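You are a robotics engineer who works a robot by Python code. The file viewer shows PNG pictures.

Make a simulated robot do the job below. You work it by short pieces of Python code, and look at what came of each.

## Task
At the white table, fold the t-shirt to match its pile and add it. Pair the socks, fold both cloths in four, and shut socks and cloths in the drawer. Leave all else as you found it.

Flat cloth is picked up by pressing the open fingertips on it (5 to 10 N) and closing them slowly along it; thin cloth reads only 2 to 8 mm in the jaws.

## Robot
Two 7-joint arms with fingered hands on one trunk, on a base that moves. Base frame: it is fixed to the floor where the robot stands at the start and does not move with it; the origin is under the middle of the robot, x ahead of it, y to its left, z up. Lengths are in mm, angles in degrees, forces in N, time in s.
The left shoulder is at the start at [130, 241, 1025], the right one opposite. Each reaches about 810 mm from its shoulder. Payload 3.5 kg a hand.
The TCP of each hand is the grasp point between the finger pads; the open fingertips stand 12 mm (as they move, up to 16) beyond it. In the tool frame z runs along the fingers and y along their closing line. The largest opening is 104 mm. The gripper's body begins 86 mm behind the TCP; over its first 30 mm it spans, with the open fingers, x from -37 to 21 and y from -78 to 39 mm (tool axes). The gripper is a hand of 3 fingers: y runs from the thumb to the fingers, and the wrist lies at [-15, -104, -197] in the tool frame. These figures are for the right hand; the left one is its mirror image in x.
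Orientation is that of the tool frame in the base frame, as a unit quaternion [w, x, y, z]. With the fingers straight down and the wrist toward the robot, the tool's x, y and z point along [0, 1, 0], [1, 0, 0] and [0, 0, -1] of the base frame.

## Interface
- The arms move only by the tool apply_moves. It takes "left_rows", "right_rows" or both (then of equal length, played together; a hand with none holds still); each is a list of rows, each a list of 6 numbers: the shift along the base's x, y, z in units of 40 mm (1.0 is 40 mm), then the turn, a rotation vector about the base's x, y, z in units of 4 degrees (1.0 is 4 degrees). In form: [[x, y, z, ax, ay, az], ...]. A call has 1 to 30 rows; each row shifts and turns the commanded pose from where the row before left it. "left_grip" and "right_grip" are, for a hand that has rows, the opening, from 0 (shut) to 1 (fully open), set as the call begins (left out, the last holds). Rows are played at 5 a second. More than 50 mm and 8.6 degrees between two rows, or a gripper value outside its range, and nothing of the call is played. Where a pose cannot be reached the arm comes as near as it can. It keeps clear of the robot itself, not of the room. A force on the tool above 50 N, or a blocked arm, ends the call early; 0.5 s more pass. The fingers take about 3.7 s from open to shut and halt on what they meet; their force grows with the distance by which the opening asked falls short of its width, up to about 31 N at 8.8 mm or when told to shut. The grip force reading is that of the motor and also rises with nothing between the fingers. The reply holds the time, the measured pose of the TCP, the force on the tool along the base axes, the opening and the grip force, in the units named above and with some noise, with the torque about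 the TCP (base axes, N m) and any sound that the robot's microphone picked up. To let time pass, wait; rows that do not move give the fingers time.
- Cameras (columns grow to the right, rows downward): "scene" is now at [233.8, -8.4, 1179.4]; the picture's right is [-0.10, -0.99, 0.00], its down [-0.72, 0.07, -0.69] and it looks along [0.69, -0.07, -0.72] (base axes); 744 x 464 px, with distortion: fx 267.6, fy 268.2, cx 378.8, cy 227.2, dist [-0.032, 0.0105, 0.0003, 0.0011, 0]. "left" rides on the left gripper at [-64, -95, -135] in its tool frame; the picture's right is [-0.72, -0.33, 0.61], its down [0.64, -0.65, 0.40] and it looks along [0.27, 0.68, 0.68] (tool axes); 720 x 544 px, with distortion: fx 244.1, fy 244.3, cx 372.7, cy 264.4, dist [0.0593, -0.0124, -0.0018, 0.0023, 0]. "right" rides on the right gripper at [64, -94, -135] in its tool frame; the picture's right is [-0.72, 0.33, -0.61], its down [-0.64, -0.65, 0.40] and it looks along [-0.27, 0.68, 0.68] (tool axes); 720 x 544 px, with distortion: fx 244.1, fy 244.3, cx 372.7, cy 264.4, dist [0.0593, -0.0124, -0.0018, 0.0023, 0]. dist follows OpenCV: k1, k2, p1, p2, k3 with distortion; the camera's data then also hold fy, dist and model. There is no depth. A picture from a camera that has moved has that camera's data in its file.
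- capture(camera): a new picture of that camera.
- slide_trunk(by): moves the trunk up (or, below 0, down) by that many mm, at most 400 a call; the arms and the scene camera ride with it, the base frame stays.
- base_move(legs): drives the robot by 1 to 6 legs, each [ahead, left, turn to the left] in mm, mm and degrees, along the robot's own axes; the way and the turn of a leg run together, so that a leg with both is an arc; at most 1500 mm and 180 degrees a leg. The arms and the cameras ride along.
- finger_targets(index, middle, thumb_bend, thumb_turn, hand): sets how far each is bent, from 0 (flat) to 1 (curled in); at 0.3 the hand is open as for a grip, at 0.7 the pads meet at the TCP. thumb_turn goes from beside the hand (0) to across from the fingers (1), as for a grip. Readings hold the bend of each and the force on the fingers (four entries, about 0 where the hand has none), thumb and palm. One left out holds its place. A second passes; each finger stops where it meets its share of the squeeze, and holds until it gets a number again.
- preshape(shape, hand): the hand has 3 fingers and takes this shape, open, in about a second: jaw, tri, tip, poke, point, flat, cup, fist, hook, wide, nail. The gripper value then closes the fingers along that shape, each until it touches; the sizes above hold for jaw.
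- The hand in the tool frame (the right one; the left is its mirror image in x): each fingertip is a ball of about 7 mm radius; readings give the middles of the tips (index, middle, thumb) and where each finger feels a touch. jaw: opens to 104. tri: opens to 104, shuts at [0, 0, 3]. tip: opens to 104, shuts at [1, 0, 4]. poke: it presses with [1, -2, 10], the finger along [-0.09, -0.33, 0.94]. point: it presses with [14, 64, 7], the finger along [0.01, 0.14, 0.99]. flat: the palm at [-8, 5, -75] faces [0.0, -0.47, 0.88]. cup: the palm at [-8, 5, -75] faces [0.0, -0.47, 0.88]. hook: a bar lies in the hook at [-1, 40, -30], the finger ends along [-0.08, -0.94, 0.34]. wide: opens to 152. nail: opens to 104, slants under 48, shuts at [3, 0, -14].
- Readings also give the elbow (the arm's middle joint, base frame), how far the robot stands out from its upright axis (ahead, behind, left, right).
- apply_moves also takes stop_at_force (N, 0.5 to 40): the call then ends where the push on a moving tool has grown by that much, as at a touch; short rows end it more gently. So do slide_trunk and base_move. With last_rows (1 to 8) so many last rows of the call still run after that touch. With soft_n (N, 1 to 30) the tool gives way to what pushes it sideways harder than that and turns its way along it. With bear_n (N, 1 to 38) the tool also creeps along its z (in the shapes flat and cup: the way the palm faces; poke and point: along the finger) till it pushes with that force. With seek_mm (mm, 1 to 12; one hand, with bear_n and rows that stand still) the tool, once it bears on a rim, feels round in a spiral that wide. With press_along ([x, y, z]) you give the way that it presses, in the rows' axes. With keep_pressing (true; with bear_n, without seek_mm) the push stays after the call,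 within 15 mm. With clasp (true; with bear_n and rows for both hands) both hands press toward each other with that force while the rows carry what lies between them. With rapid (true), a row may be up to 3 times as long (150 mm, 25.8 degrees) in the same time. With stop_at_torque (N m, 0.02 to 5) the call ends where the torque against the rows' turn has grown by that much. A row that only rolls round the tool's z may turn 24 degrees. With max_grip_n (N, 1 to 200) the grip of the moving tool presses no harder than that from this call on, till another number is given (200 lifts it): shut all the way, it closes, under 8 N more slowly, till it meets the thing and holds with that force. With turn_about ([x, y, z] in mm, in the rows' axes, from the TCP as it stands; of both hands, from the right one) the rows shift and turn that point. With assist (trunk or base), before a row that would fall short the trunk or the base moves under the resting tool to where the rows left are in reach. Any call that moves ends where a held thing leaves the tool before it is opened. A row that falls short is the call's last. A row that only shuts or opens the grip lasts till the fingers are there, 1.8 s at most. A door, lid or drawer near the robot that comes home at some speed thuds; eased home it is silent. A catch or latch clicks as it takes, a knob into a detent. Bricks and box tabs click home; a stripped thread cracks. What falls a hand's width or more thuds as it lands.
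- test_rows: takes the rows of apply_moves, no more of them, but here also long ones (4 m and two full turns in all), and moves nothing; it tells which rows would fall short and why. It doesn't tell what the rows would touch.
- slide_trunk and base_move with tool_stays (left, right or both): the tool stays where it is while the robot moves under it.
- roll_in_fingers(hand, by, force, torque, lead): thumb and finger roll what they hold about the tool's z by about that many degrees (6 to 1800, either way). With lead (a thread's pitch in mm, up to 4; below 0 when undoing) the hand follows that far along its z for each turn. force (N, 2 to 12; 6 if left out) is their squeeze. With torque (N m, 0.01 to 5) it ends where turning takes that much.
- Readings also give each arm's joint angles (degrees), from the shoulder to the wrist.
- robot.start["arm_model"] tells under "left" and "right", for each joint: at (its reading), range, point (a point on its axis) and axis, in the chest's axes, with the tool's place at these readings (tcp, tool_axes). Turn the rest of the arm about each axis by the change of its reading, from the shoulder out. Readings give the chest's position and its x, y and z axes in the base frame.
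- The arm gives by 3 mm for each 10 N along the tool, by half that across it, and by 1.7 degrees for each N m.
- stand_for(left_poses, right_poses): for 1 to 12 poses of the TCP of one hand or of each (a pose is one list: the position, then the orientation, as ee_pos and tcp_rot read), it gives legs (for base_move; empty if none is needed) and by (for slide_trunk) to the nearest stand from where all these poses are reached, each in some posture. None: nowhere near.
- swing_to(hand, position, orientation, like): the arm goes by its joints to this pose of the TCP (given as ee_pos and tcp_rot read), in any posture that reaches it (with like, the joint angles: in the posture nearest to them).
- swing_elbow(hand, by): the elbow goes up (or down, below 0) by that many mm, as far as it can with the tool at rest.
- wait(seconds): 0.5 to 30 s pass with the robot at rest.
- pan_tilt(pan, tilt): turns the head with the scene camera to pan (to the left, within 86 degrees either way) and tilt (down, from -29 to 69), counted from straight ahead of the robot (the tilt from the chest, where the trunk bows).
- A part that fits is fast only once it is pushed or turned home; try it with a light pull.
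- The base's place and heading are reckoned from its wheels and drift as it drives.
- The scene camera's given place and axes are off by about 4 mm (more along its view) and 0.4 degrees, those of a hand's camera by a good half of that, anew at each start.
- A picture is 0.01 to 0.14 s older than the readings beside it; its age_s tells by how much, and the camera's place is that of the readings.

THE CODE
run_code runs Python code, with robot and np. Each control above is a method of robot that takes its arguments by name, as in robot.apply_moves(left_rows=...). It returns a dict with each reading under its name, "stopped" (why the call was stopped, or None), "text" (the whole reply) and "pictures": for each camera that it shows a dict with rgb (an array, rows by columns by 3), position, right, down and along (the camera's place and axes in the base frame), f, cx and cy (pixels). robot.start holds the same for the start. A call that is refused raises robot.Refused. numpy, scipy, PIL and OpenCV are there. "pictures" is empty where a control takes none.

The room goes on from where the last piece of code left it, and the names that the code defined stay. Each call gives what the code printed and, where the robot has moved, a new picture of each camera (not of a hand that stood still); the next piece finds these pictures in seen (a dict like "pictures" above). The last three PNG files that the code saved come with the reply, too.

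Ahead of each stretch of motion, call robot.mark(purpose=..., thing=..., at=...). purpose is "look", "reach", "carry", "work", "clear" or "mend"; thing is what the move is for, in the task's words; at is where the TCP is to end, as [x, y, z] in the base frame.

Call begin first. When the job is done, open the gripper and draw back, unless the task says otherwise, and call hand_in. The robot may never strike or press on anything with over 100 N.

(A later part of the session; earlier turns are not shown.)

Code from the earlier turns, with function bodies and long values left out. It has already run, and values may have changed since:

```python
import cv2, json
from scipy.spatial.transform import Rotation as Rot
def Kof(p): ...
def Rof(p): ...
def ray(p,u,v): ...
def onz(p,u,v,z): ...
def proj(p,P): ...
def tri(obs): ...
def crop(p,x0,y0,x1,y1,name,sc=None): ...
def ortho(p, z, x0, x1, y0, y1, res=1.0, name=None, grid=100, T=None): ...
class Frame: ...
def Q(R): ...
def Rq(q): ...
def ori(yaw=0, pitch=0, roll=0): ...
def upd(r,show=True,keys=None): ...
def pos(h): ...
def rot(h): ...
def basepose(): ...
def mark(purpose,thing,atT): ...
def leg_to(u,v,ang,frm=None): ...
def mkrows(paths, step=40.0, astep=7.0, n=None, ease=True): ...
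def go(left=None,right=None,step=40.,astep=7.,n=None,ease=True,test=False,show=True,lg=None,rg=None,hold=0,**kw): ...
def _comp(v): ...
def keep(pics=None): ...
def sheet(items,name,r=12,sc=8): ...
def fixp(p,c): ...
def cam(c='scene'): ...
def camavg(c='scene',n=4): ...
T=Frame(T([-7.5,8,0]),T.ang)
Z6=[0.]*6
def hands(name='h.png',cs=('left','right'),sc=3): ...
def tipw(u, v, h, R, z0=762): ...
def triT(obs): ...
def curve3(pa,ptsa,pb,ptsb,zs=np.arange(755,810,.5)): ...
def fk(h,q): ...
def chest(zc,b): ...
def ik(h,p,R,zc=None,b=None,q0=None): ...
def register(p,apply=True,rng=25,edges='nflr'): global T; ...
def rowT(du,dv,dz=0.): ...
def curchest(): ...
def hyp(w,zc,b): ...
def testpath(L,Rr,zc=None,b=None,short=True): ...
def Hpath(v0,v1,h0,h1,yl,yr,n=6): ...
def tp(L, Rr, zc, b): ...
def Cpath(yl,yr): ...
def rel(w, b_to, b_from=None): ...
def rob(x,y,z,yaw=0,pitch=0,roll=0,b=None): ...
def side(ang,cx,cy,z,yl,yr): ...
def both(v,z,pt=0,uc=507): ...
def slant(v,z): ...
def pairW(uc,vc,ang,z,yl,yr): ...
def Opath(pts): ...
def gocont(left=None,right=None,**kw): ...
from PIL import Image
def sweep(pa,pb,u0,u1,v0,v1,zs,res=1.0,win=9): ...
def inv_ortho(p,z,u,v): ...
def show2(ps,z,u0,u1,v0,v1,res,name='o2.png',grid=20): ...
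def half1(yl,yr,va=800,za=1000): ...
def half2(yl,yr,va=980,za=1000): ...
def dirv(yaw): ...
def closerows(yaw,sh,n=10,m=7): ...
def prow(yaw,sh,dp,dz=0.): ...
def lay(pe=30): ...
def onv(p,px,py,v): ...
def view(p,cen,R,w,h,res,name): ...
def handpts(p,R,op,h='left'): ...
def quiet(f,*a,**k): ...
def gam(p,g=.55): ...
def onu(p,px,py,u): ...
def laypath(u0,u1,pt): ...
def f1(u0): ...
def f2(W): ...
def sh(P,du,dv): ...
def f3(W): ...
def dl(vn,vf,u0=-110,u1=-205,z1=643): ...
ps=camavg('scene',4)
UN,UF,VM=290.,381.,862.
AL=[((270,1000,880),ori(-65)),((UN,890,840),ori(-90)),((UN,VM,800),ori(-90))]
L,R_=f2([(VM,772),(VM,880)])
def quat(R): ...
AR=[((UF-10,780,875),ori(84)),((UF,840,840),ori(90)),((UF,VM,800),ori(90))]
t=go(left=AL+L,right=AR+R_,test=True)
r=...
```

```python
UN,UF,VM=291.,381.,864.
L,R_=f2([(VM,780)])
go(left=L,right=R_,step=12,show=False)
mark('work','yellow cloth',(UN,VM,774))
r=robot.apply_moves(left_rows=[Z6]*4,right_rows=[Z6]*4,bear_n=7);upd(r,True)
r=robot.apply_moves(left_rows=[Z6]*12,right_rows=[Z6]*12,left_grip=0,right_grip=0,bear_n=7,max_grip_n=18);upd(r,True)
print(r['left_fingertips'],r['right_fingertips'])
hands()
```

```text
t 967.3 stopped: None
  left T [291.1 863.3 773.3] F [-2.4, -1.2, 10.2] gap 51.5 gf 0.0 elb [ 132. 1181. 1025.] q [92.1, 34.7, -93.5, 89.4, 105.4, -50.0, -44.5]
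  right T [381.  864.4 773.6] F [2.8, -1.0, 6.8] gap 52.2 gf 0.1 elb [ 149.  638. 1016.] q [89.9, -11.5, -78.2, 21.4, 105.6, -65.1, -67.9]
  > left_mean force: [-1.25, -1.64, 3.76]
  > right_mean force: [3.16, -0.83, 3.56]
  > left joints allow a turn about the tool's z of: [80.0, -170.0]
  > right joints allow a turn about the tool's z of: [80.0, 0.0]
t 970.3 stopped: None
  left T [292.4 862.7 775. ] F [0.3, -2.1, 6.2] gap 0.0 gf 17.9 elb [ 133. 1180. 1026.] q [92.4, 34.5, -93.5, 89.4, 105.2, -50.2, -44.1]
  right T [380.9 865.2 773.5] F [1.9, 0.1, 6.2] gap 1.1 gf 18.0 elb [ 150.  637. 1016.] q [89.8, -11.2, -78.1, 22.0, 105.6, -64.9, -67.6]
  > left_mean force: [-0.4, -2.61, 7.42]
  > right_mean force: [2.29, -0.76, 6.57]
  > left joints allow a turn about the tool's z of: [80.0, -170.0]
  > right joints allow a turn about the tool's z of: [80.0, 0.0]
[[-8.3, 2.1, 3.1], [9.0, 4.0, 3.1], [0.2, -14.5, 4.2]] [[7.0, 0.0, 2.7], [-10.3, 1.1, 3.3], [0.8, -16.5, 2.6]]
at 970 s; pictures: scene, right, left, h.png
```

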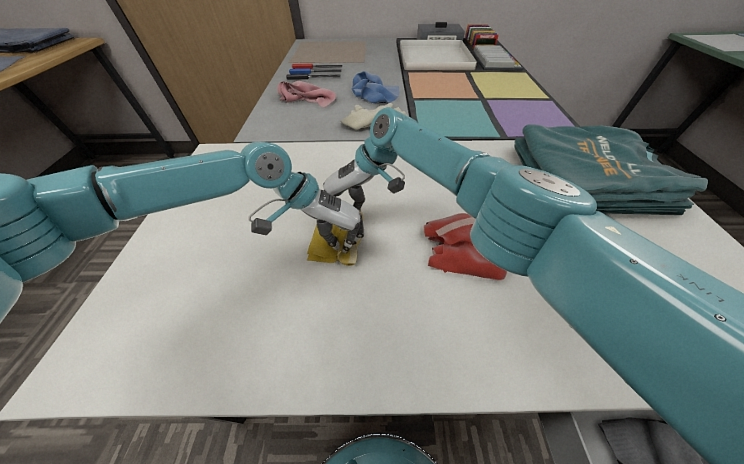

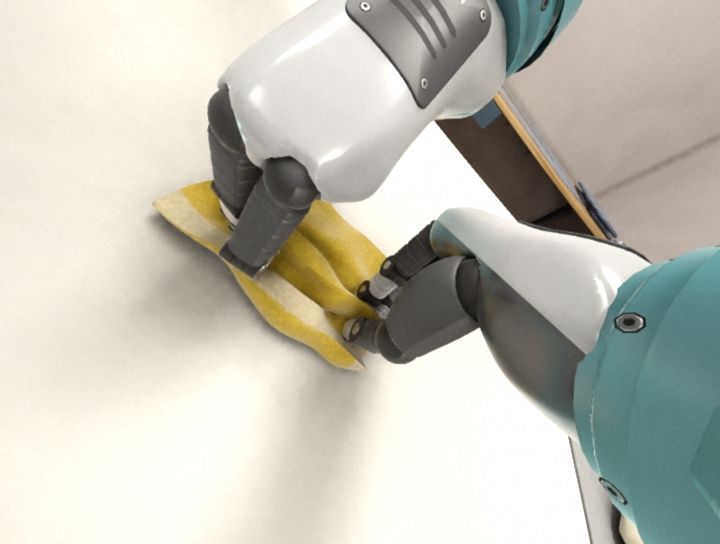

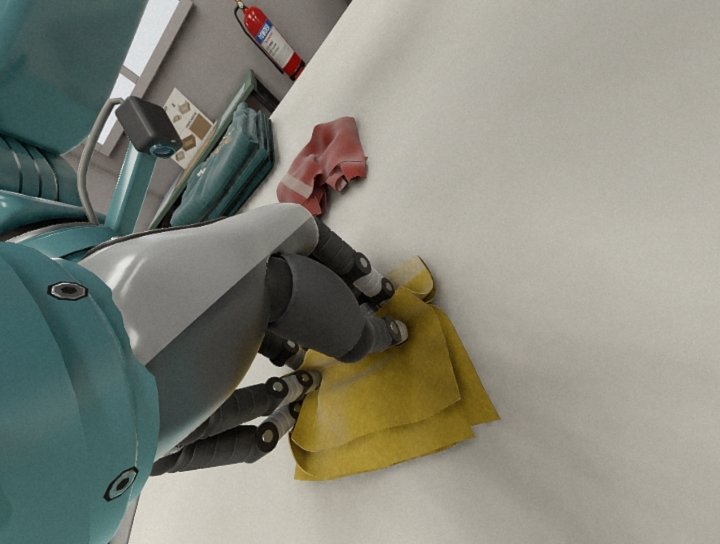

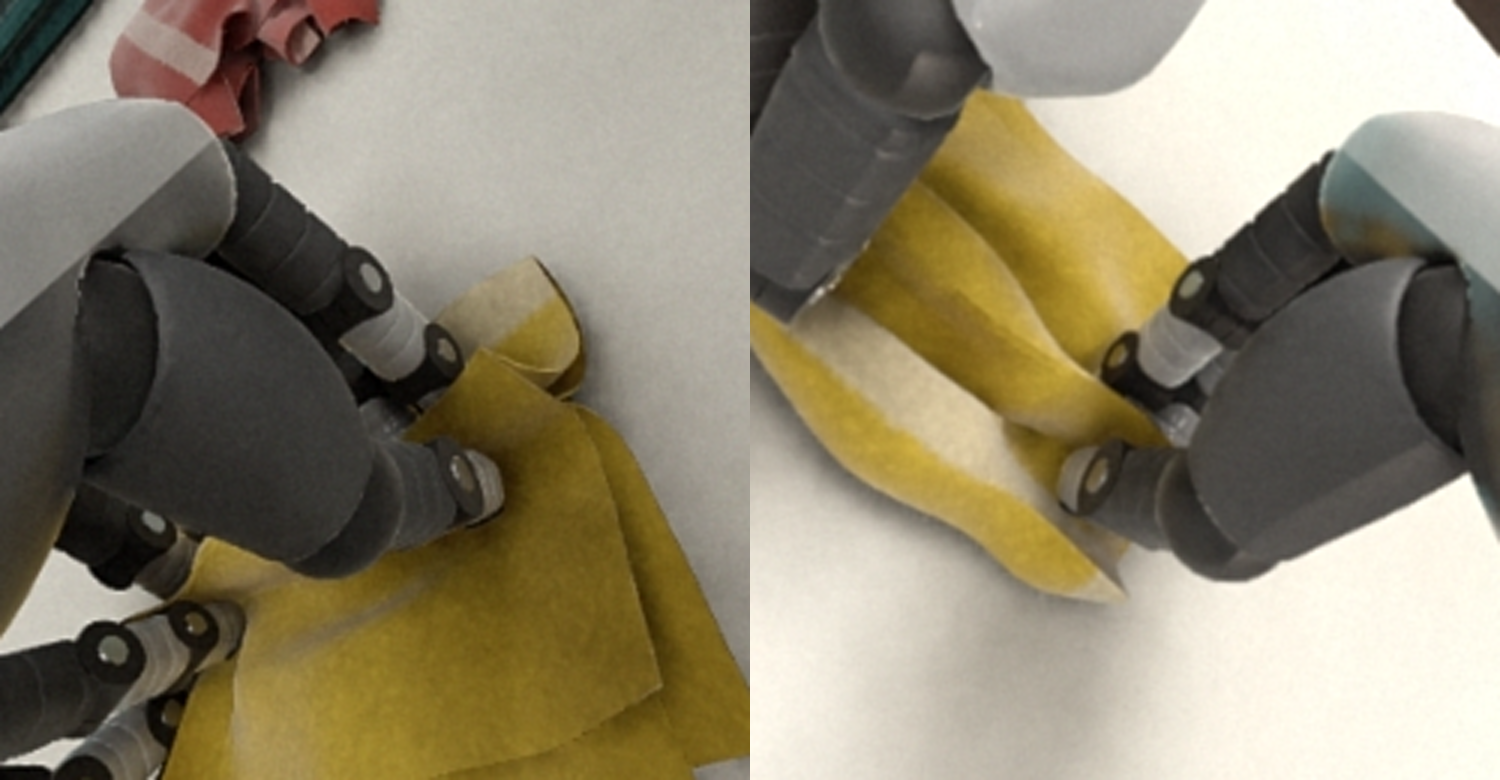

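```python
mark('carry','yellow cloth',(-215,222,643))
L=[((UN,VM,820),ori(-90)),((UN-8,VM-25,890),ori(-90))];R_=[((UF,VM,820),ori(90)),((UF-8,VM-25,890),ori(90))]
r=go(left=L,right=R_,step=16)
print(r['left_fingertips'],r['right_fingertips'])
ps=camavg('scene',3);crop(ps,290,150,420,290,'b.png');hands()
```

```text
t 972.8 stopped: None
  left T [281.7 839.9 885.5] F [0.7, -1.9, -1.8] gap 0.0 gf 18.1 elb [ 142. 1175. 1078.] q [103.3, 33.5, -88.5, 94.4, 109.3, -59.5, -33.9]
  right T [372.8 837.8 886.5] F [0.8, 0.1, -1.3] gap 0.0 gf 17.9 elb [ 168.  562. 1067.] q [100.5, 3.2, -80.6, 48.4, 109.0, -69.6, -50.4]
  > left joints allow a turn about the tool's z of: [80.0, -170.0]
  > right joints allow a turn about the tool's z of: [80.0, -10.0]
[[-8.2, 1.6, 3.7], [9.8, 4.3, 3.3], [-0.4, -13.3, 4.7]] [[6.1, 0.4, 3.3], [-10.1, 0.8, 3.3], [0.6, -13.8, 3.0]]
at 973 s; pictures: scene, right, left, b.png, h.png
```

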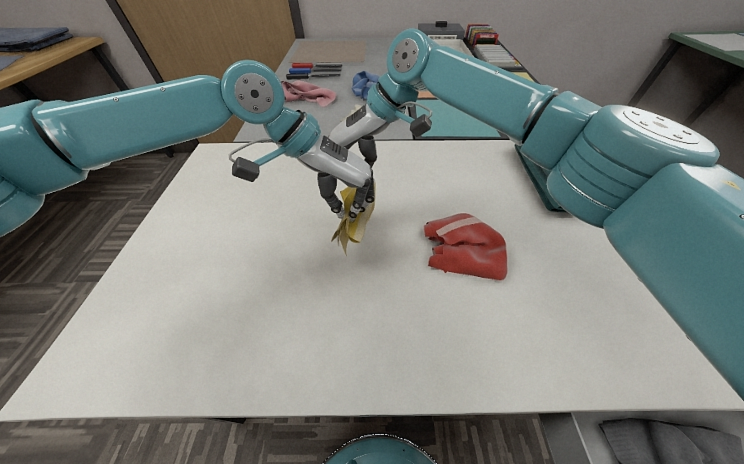

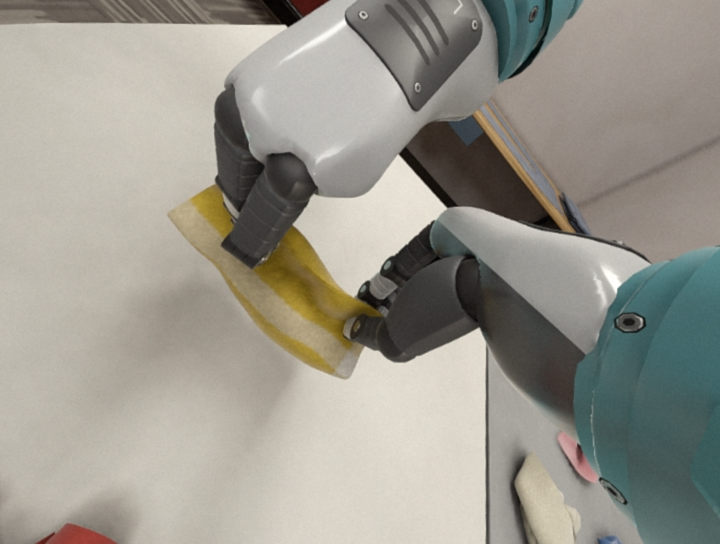

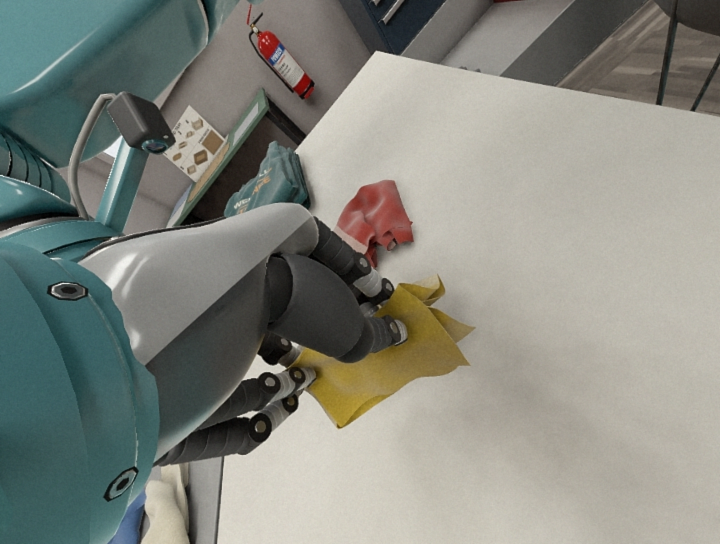

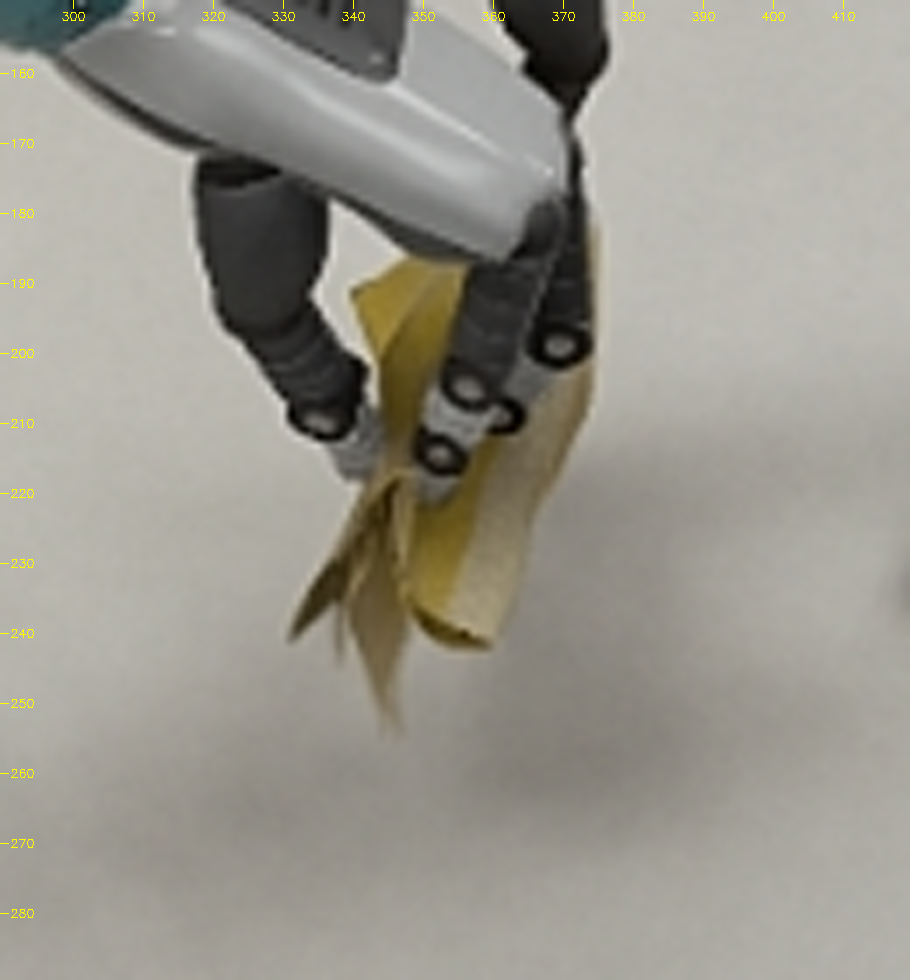

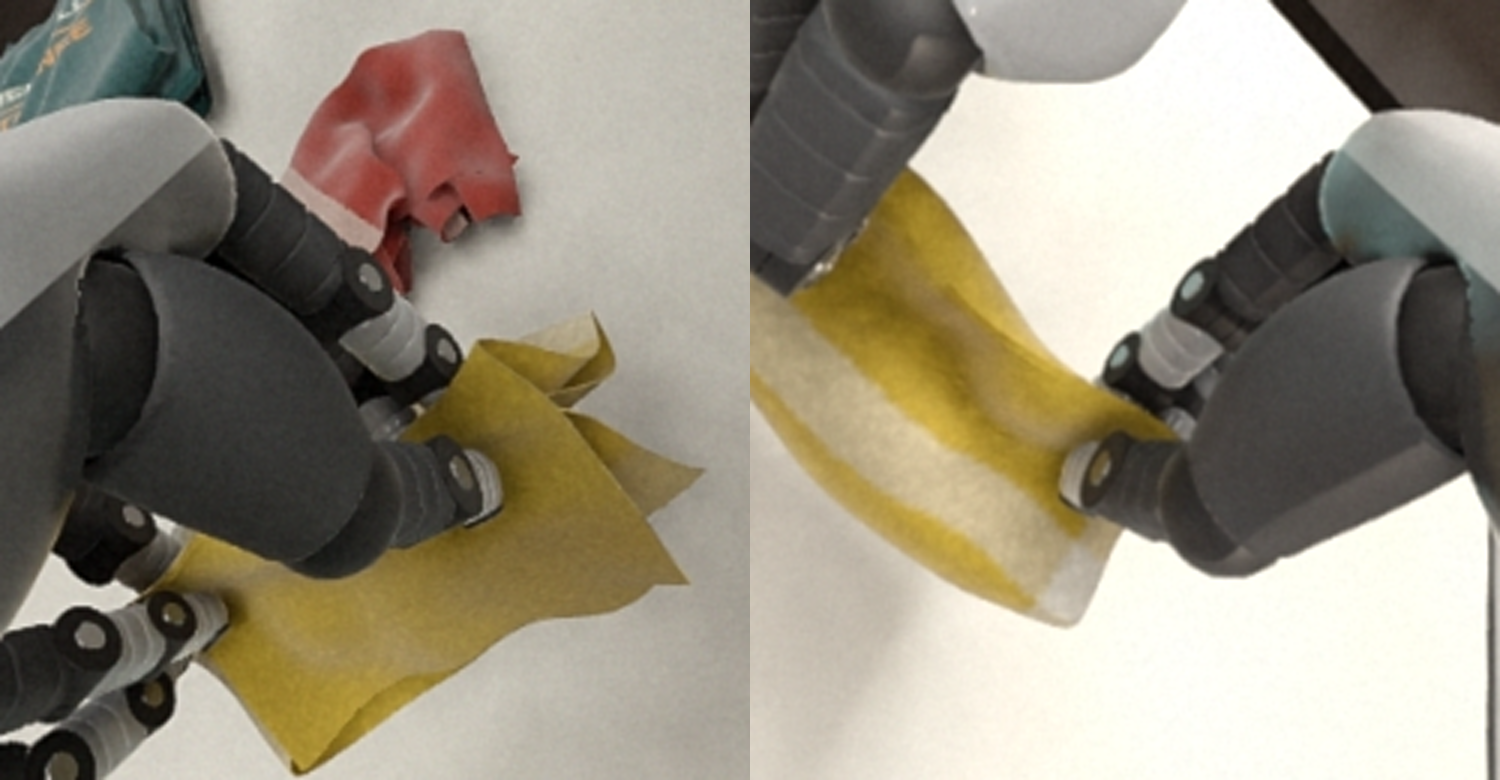

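```python
pL=pos('left');pR=pos('right')
r=go(left=[((UN-14,VM-45,925),ori(-94))],right=[((UF-14,VM-52,925),ori(86))],step=20,show=False)
r=robot.base_move(legs=[leg_to(-255,767,-78)]);upd(r,True)
print(r['left_fingertips'],r['right_fingertips'])
ps=camavg('scene',3);register(ps);print(basepose(),pos('left'),pos('right'))
show2([ps],630,-330,40,60,520,0.7,'a.png',grid=50)
```

```text
t 980.3 stopped: None
  left T [-116.2  270.1  924.4] F [-1.4, -2.0, -1.7] gap 0.0 gf 18.6 elb [ 184.  471. 1098.] q [107.5, 29.8, -86.9, 92.2, 113.0, -63.2, -34.7]
  right T [-102.6  180.9  924.7] F [0.1, -0.3, -1.7] gap 0.0 gf 18.1 elb [-430.  311. 1083.] q [103.7, 10.6, -79.6, 59.3, 107.8, -69.7, -41.3]
[[-8.1, 2.3, 3.6], [9.8, 4.3, 3.3], [-1.1, -13.9, 2.6]] [[6.4, -0.1, 3.1], [-10.1, 0.8, 3.3], [0.3, -13.8, 2.3]]
reg [-1.68  0.27 -0.19] {'n': (22, 0.0), 'f': (0, 0.0), 'l': (0, 0.0), 'r': (19, -0.0)}
[-254.37796787  763.69349638  -77.58847073] [-113.15618683  268.35270606  924.4       ] [-99.28634794 179.13030097 924.7       ]
at 980 s; pictures: scene, right, left, a.png
```

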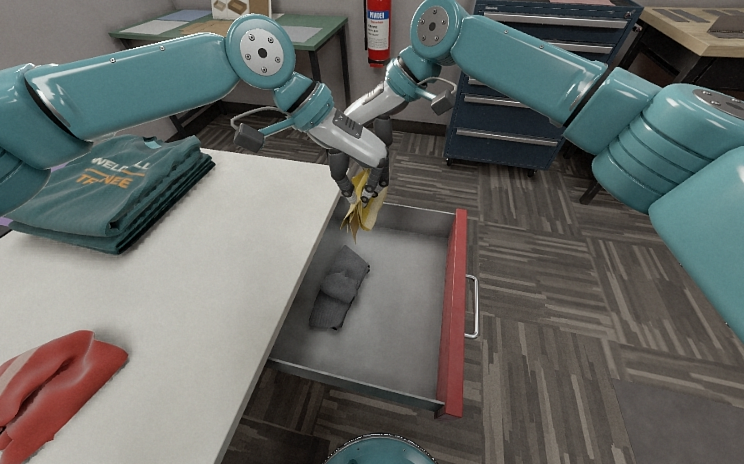

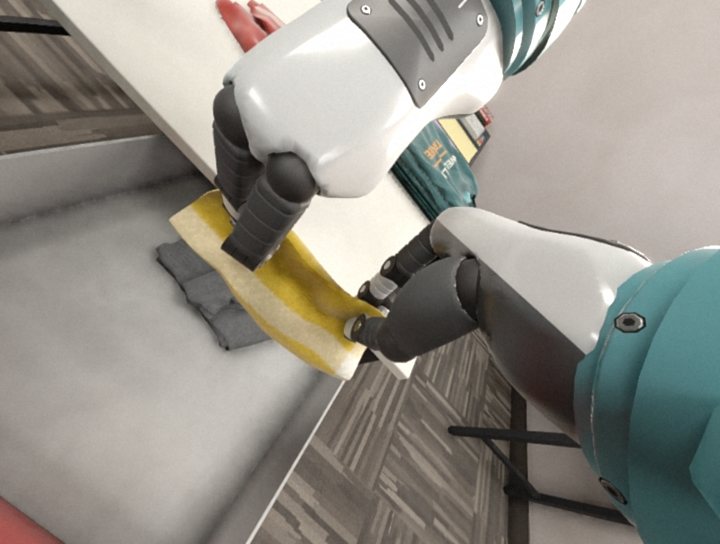

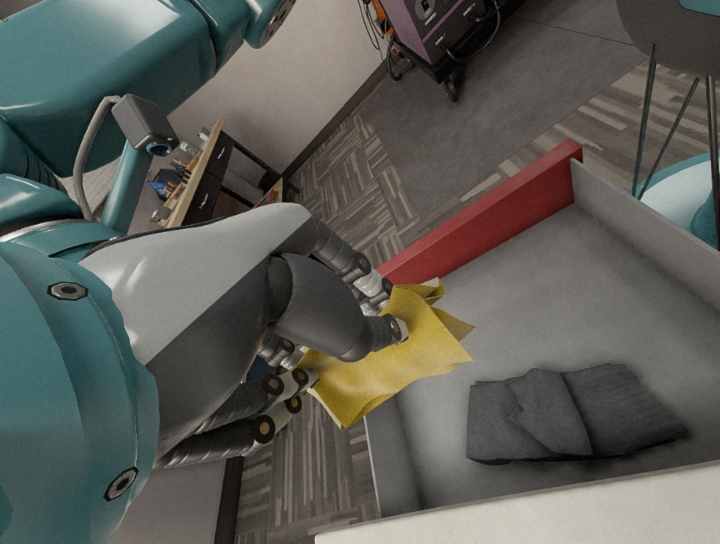

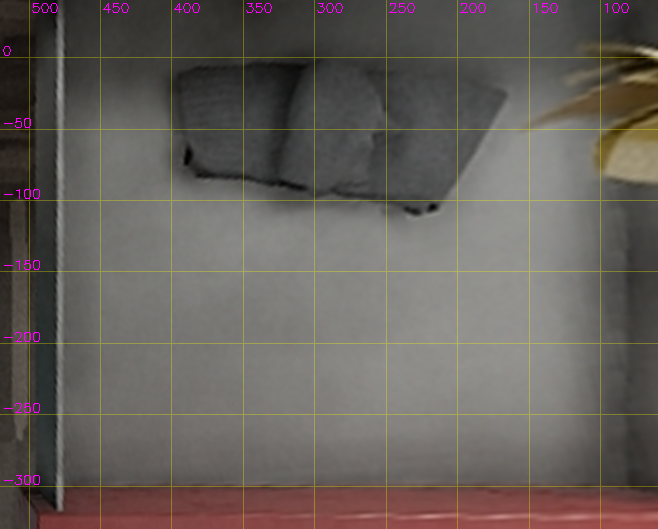

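```python
vn,vf=220.,130.
W=[(-118,830),(-122,740),(-134,714),(-163,699),(-196,673),(-217,648)]
L=[((u,vn+(12 if z>800 else 0),z),ori(180)) for u,z in W];R_=[((u,vf+(12 if z>800 else 0),z),ori(0)) for u,z in W]
t=go(left=L+[((-217,vn,640),ori(180))],right=R_+[((-217,vf,640),ori(0))],test=True,step=15)
if 'every row is in reach' in t['text']:
    r=go(left=L[:2],right=R_[:2],step=22)
    ps=camavg('scene',2);crop(ps,320,180,480,340,'b.png');hands()
```

```text
TEST 28 every row is in reach
left fingertips at the last pose, as now bent (base frame): [[359.0, -343.0, 636.0], [363.0, -360.0, 636.0], [377.0, -344.0, 637.0]]
right fingertips at the last pose, as now bent (base frame): [[389.0, -429.0, 637.0], [395.0, -444.0, 636.0], [377.0, -439.0, 637.0]]
t 984.3 stopped: None
  left T [-122.4  219.9  739.4] F [-2.4, -2.0, -1.0] gap 0.0 gf 17.8 elb [116. 444. 996.] q [87.4, 15.2, -89.6, 61.7, 112.0, -60.3, -67.2]
  right T [-122.6  130.   739.2] F [0.6, -0.3, -1.0] gap 0.0 gf 18.3 elb [-401.  326.  992.] q [86.2, 5.2, -81.3, 37.9, 104.2, -56.3, -56.5]
  > left joints allow a turn about the tool's z of: [30.0, -30.0]
  > right joints allow a turn about the tool's z of: [80.0, 0.0]
at 985 s; pictures: scene, right, left, b.png, h.png
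```

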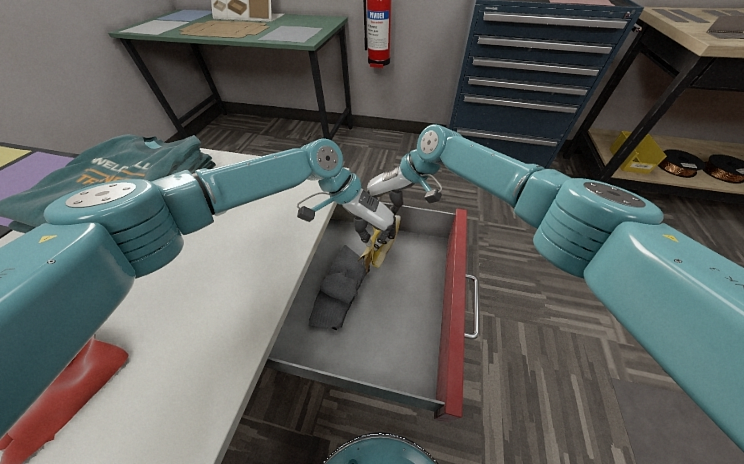

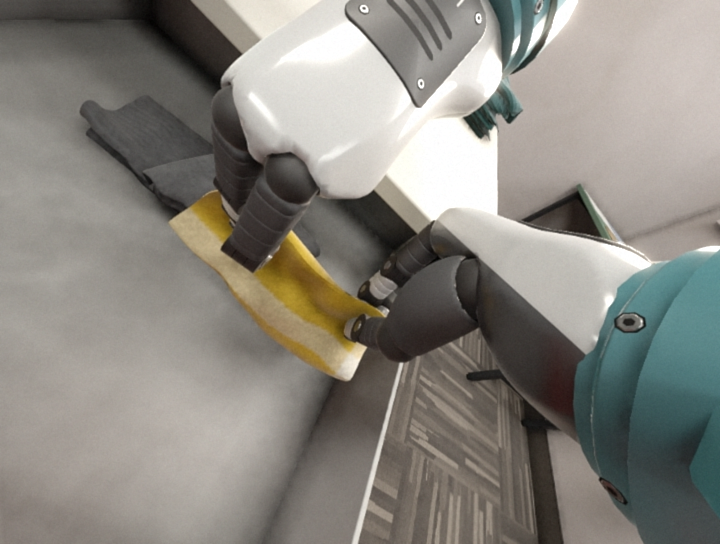

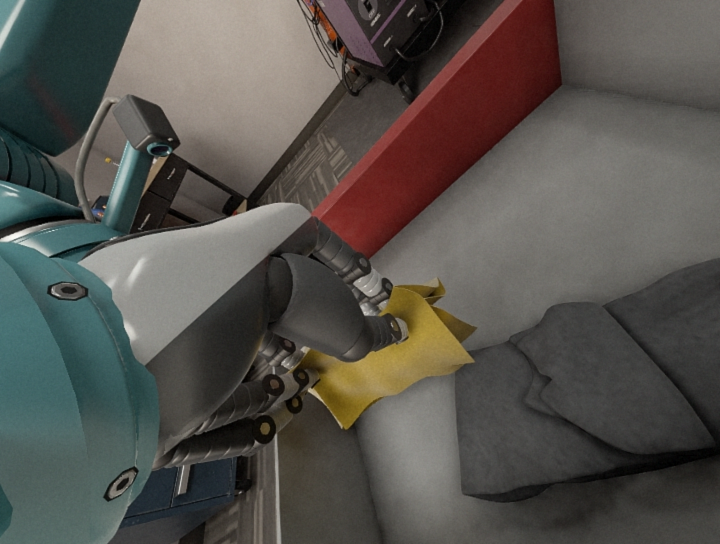

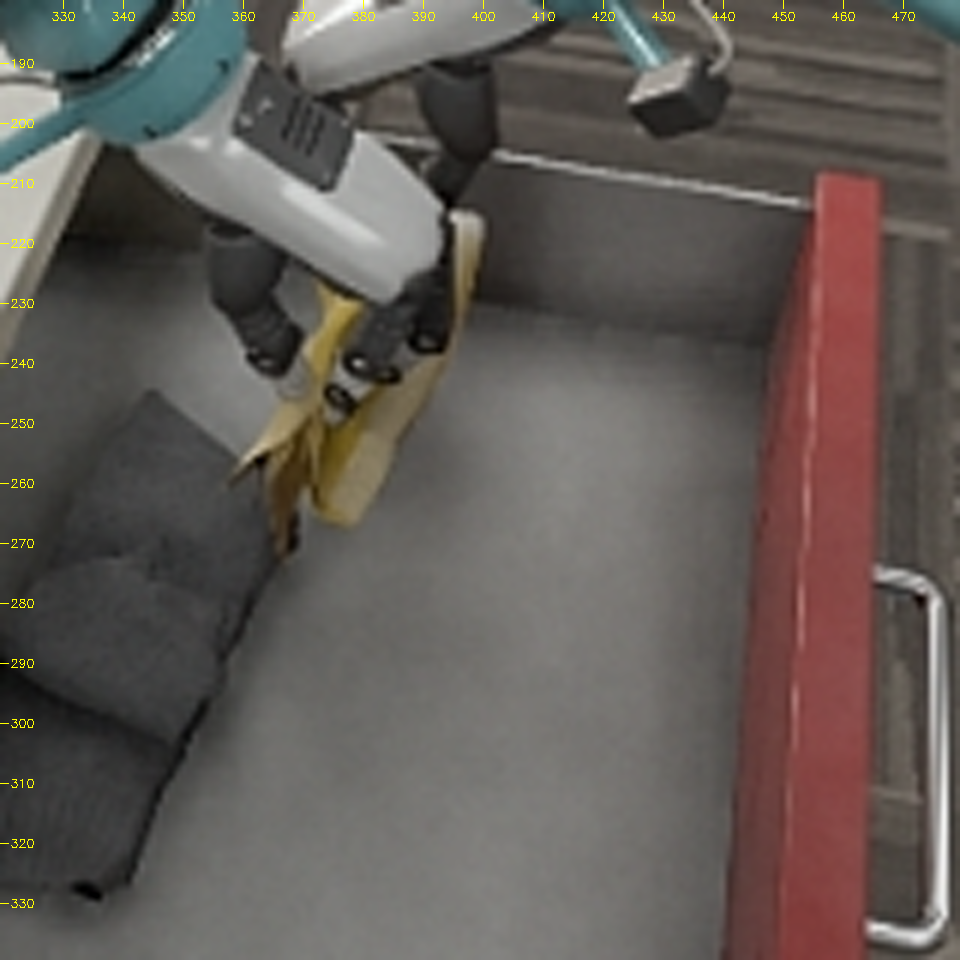

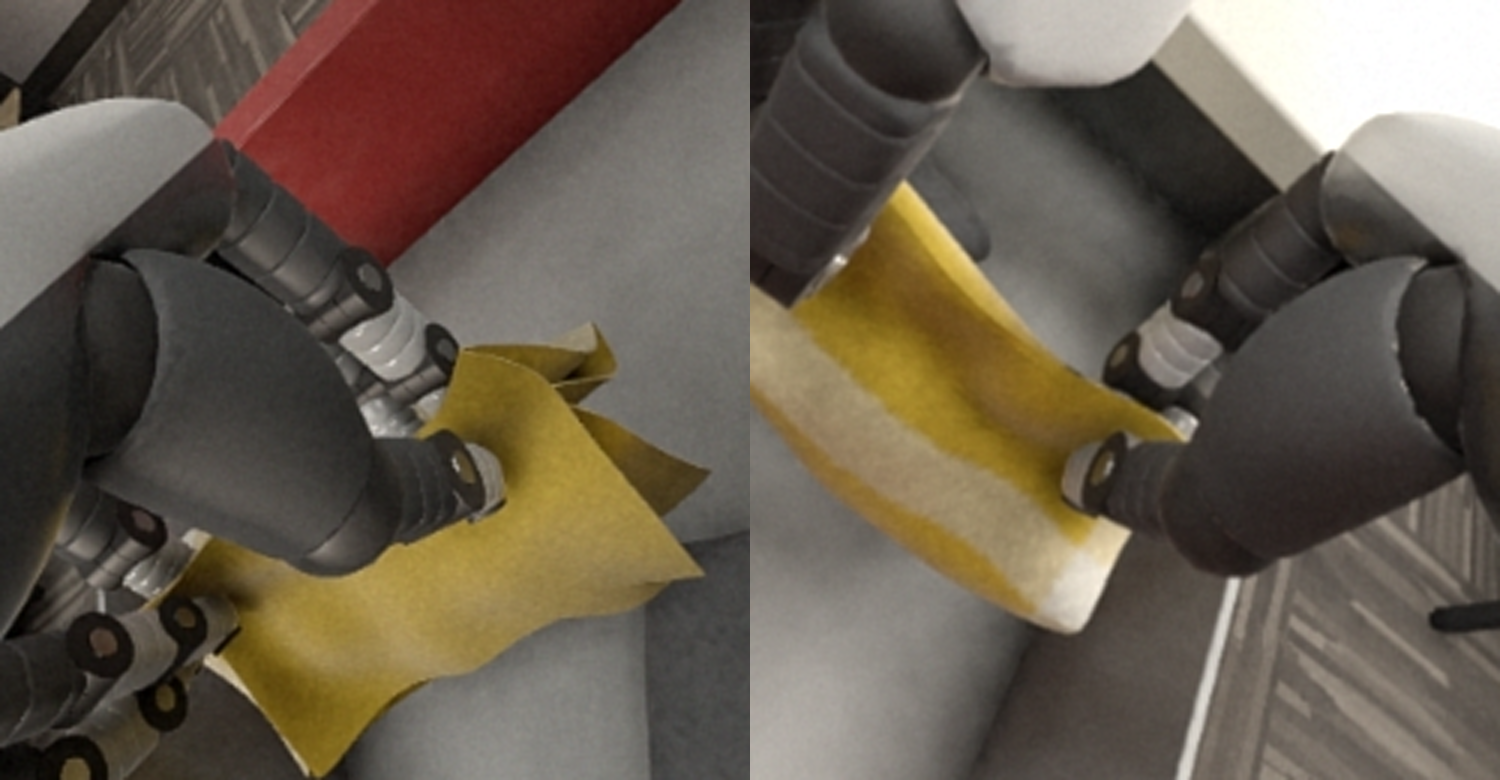

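```python
print(pos('left'),pos('right'))
print(T.inv(pos('left')) if False else '')
print([ (np.round(p,0).tolist()) for p,_ in L],[ (np.round(p,0).tolist()) for p,_ in R_])
```

```text
[-122.36026382  219.88854438  739.4       ] [-122.64698034  129.96475558  739.2       ]

[[-118.0, 232.0, 830.0], [-122.0, 220.0, 740.0], [-134.0, 220.0, 714.0], [-163.0, 220.0, 699.0], [-196.0, 220.0, 673.0], [-217.0, 220.0, 648.0]] [[-118.0, 142.0, 830.0], [-122.0, 130.0, 740.0], [-134.0, 130.0, 714.0], [-163.0, 130.0, 699.0], [-196.0, 130.0, 673.0], [-217.0, 130.0, 648.0]]
at 985 s; pictures: none, as the robot has not moved
```

```python
p=camavg('scene',3); Image.fromarray(cv2.resize(p['rgb'],None,fx=2,fy=2,interpolation=cv2.INTER_CUBIC)).save('s.png')
Image.fromarray(np.hstack([cam('left')['rgb'],cam('right')['rgb']])).save('h.png')
```

```text
at 986 s; pictures: s.png, h.png
```

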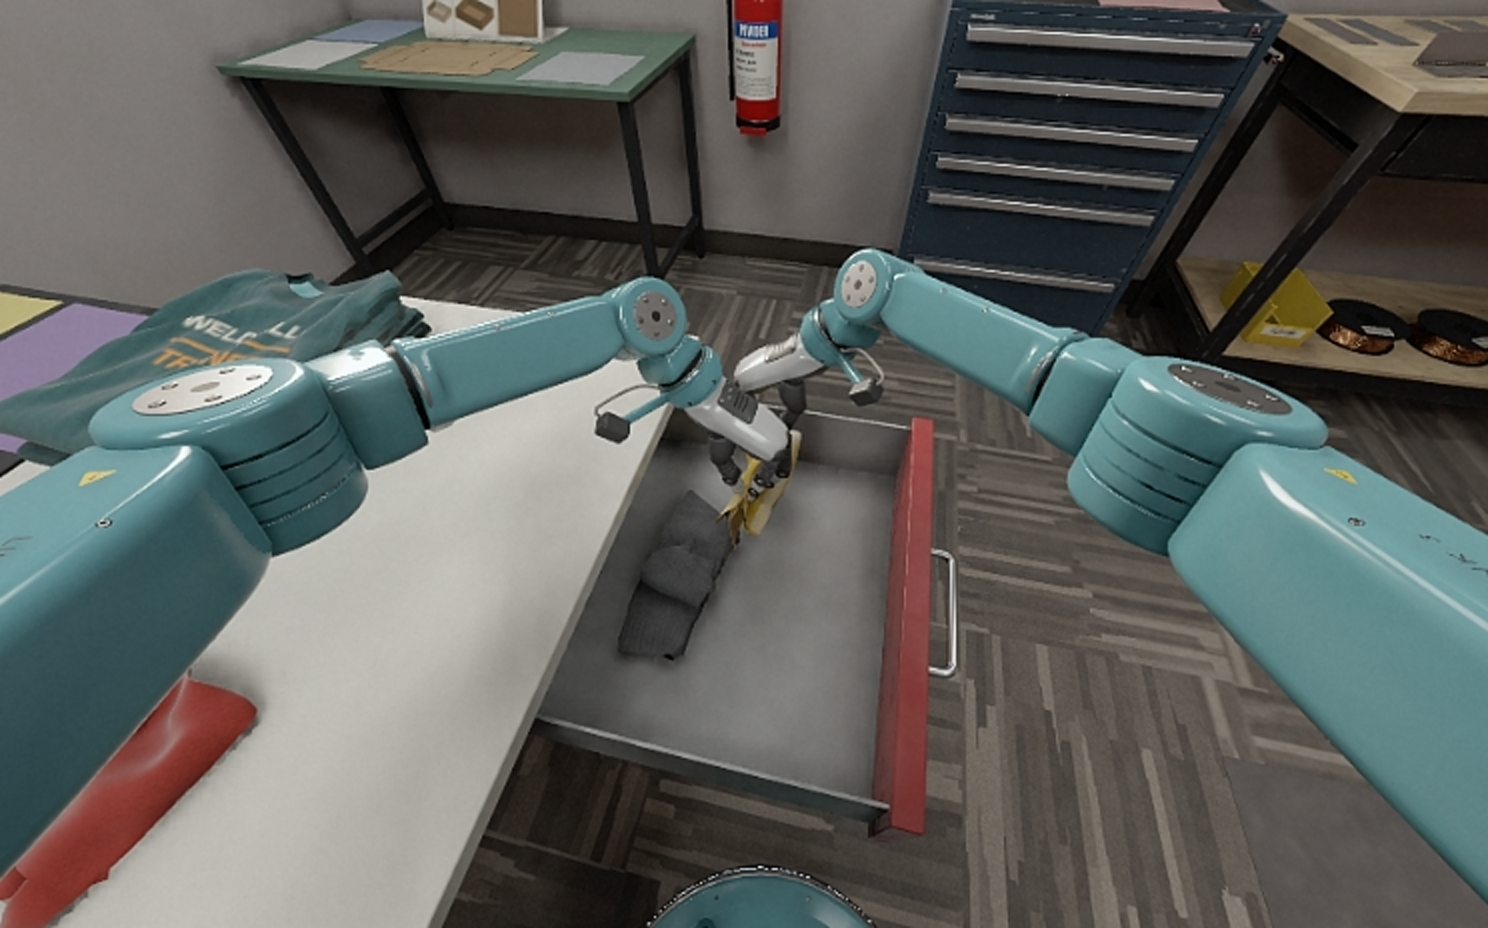

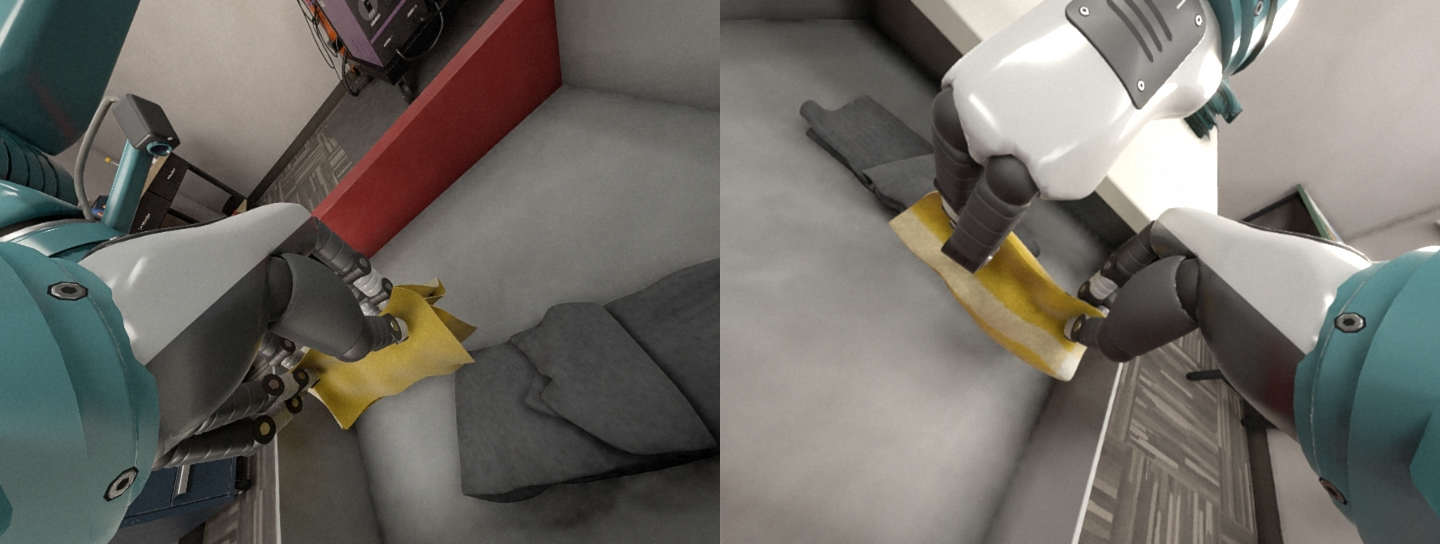

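```python
mark('carry','yellow cloth',(-217,220,648))
t=go(left=L[2:],right=R_[2:],step=14,test=True)
if 'every row is in reach' in t['text']:
    r=go(left=L[2:],right=R_[2:],step=14)
hands('h.png')
crop(cam('scene'),300,170,480,350,'s.png')
```

```text
TEST 12 every row is in reach
left fingertips at the last pose, as now bent (base frame): [[360.0, -342.0, 645.0], [363.0, -360.0, 645.0], [377.0, -344.0, 646.0]]
right fingertips at the last pose, as now bent (base frame): [[389.0, -429.0, 646.0], [395.0, -444.0, 645.0], [378.0, -439.0, 646.0]]
t 988.9 stopped: None
  left T [-217.5  219.7  648.8] F [-1.7, -1.3, -0.6] gap 0.0 gf 17.4 elb [ -1. 441. 947.] q [76.9, -6.7, -88.0, 34.1, 108.3, -56.0, -76.5]
  right T [-216.7  130.4  648.8] F [0.6, -0.7, -0.2] gap 0.0 gf 18.6 elb [-460.  339.  942.] q [75.0, 15.5, -76.7, 40.6, 103.9, -53.1, -69.6]
  > left joints allow a turn about the tool's z of: [0.0, -20.0]
  > right joints allow a turn about the tool's z of: [20.0, -10.0]
at 989 s; pictures: scene, right, left, h.png, s.png
```

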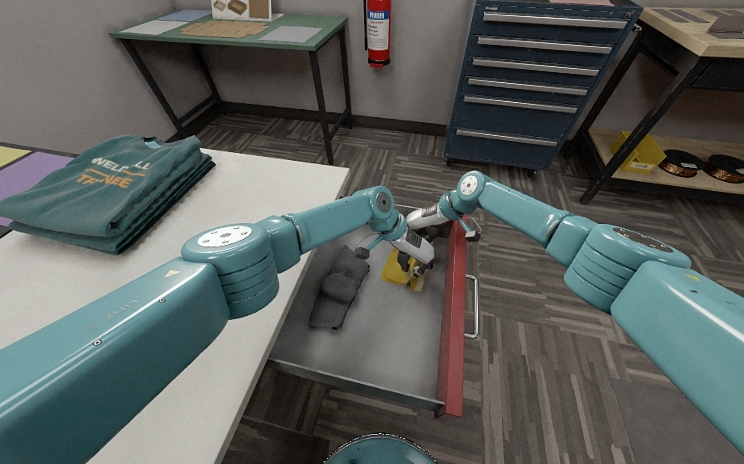

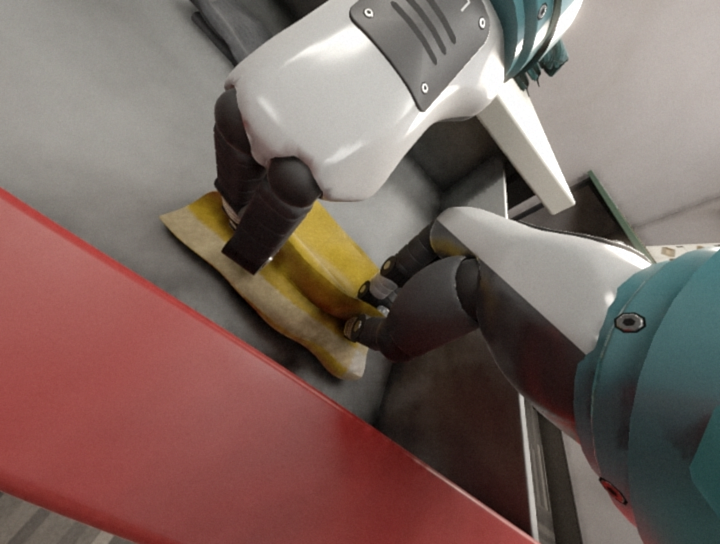

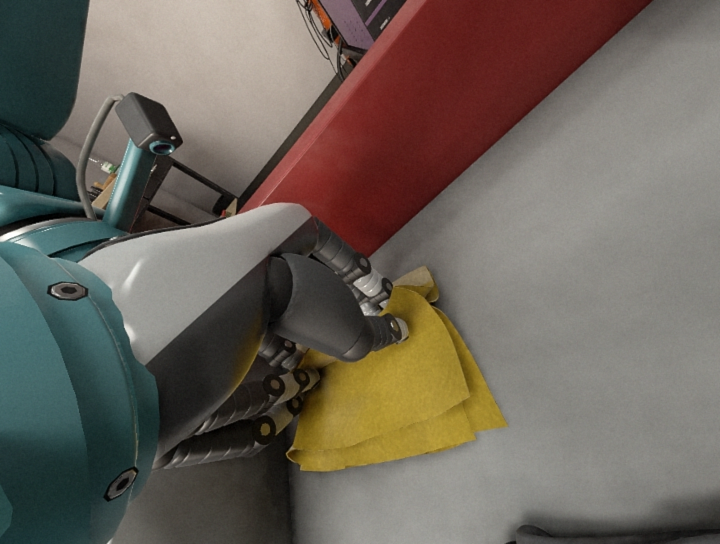

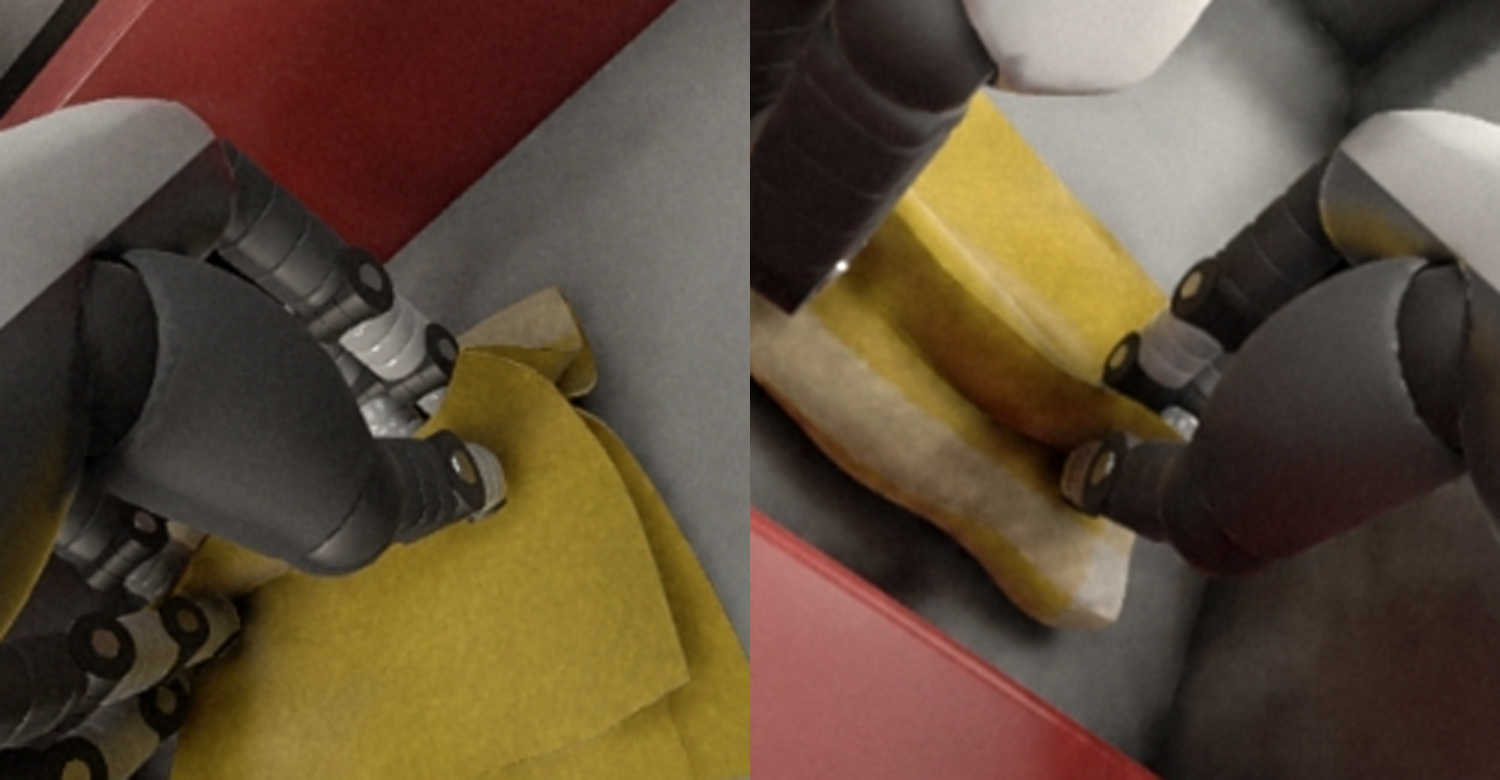

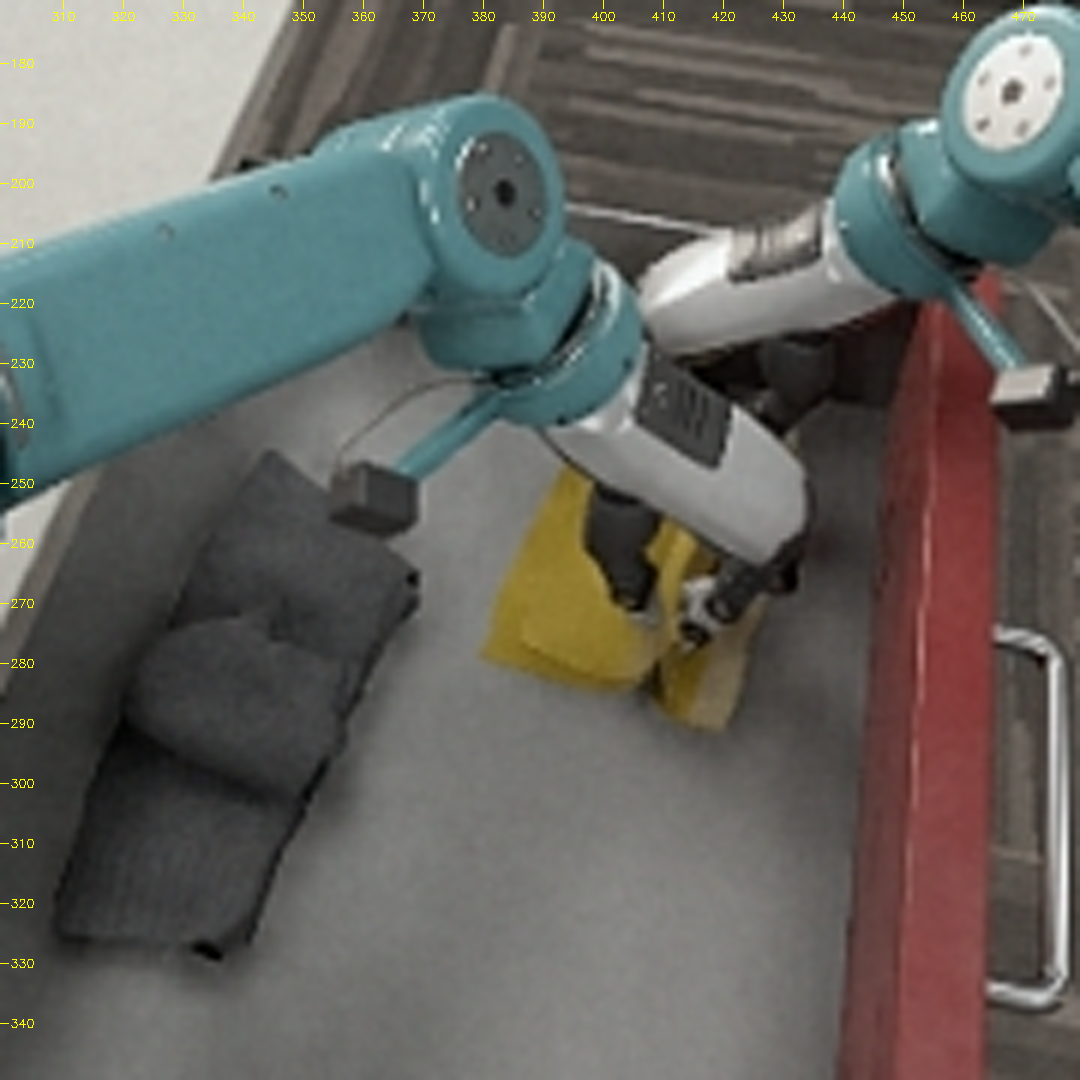

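```python
mark('clear','yellow cloth',(-217,220,641))
r=robot.apply_moves(left_rows=[rowT(0,0,-3)]*2+[Z6]*2,right_rows=[rowT(0,0,-3)]*2+[Z6]*2,bear_n=3.5); upd(r)
r=robot.apply_moves(left_rows=[Z6]*7,right_rows=[Z6]*7,bear_n=3,left_grip=0.42,right_grip=0.42); upd(r)
hands('h.png')
crop(cam('scene'),300,170,480,350,'s.png')
```

```text
t 990.3 stopped: None
  left T [-217.9  219.2  641.5] F [-1.9, -1.9, 3.0] gap 0.0 gf 18.4 elb [-10. 442. 944.] q [76.0, -8.4, -87.3, 30.5, 108.5, -56.2, -79.1]
  right T [-216.5  129.5  642.1] F [0.0, -0.5, 3.7] gap 0.0 gf 18.3 elb [-453.  341.  939.] q [74.5, 14.1, -75.9, 37.6, 104.2, -53.2, -71.8]
  > left_mean force: [-1.96, -2.19, 3.2]
  > right_mean force: [0.44, -0.7, 3.93]
  > left joints allow a turn about the tool's z of: [0.0, -20.0]
  > right joints allow a turn about the tool's z of: [20.0, 0.0]
t 992.7 stopped: None
  left T [-218.3  220.3  637.7] F [-2.0, 0.4, 2.9] gap 36.7 gf 0.9 elb [-14. 444. 942.] q [75.5, -9.0, -86.8, 28.8, 108.7, -56.3, -80.3]
  right T [-216.   129.7  637.7] F [-0.1, -2.4, 4.7] gap 42.8 gf 0.0 elb [-448.  342.  938.] q [74.2, 13.0, -75.5, 35.5, 104.5, -53.4, -73.2]
  > left_mean force: [-2.35, 0.37, 1.85]
  > right_mean force: [0.53, -2.68, 1.76]
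  > left joints allow a turn about the tool's z of: [0.0, -20.0]
  > right joints allow a turn about the tool's z of: [20.0, 0.0]
at 993 s; pictures: scene, right, left, h.png, s.png
```

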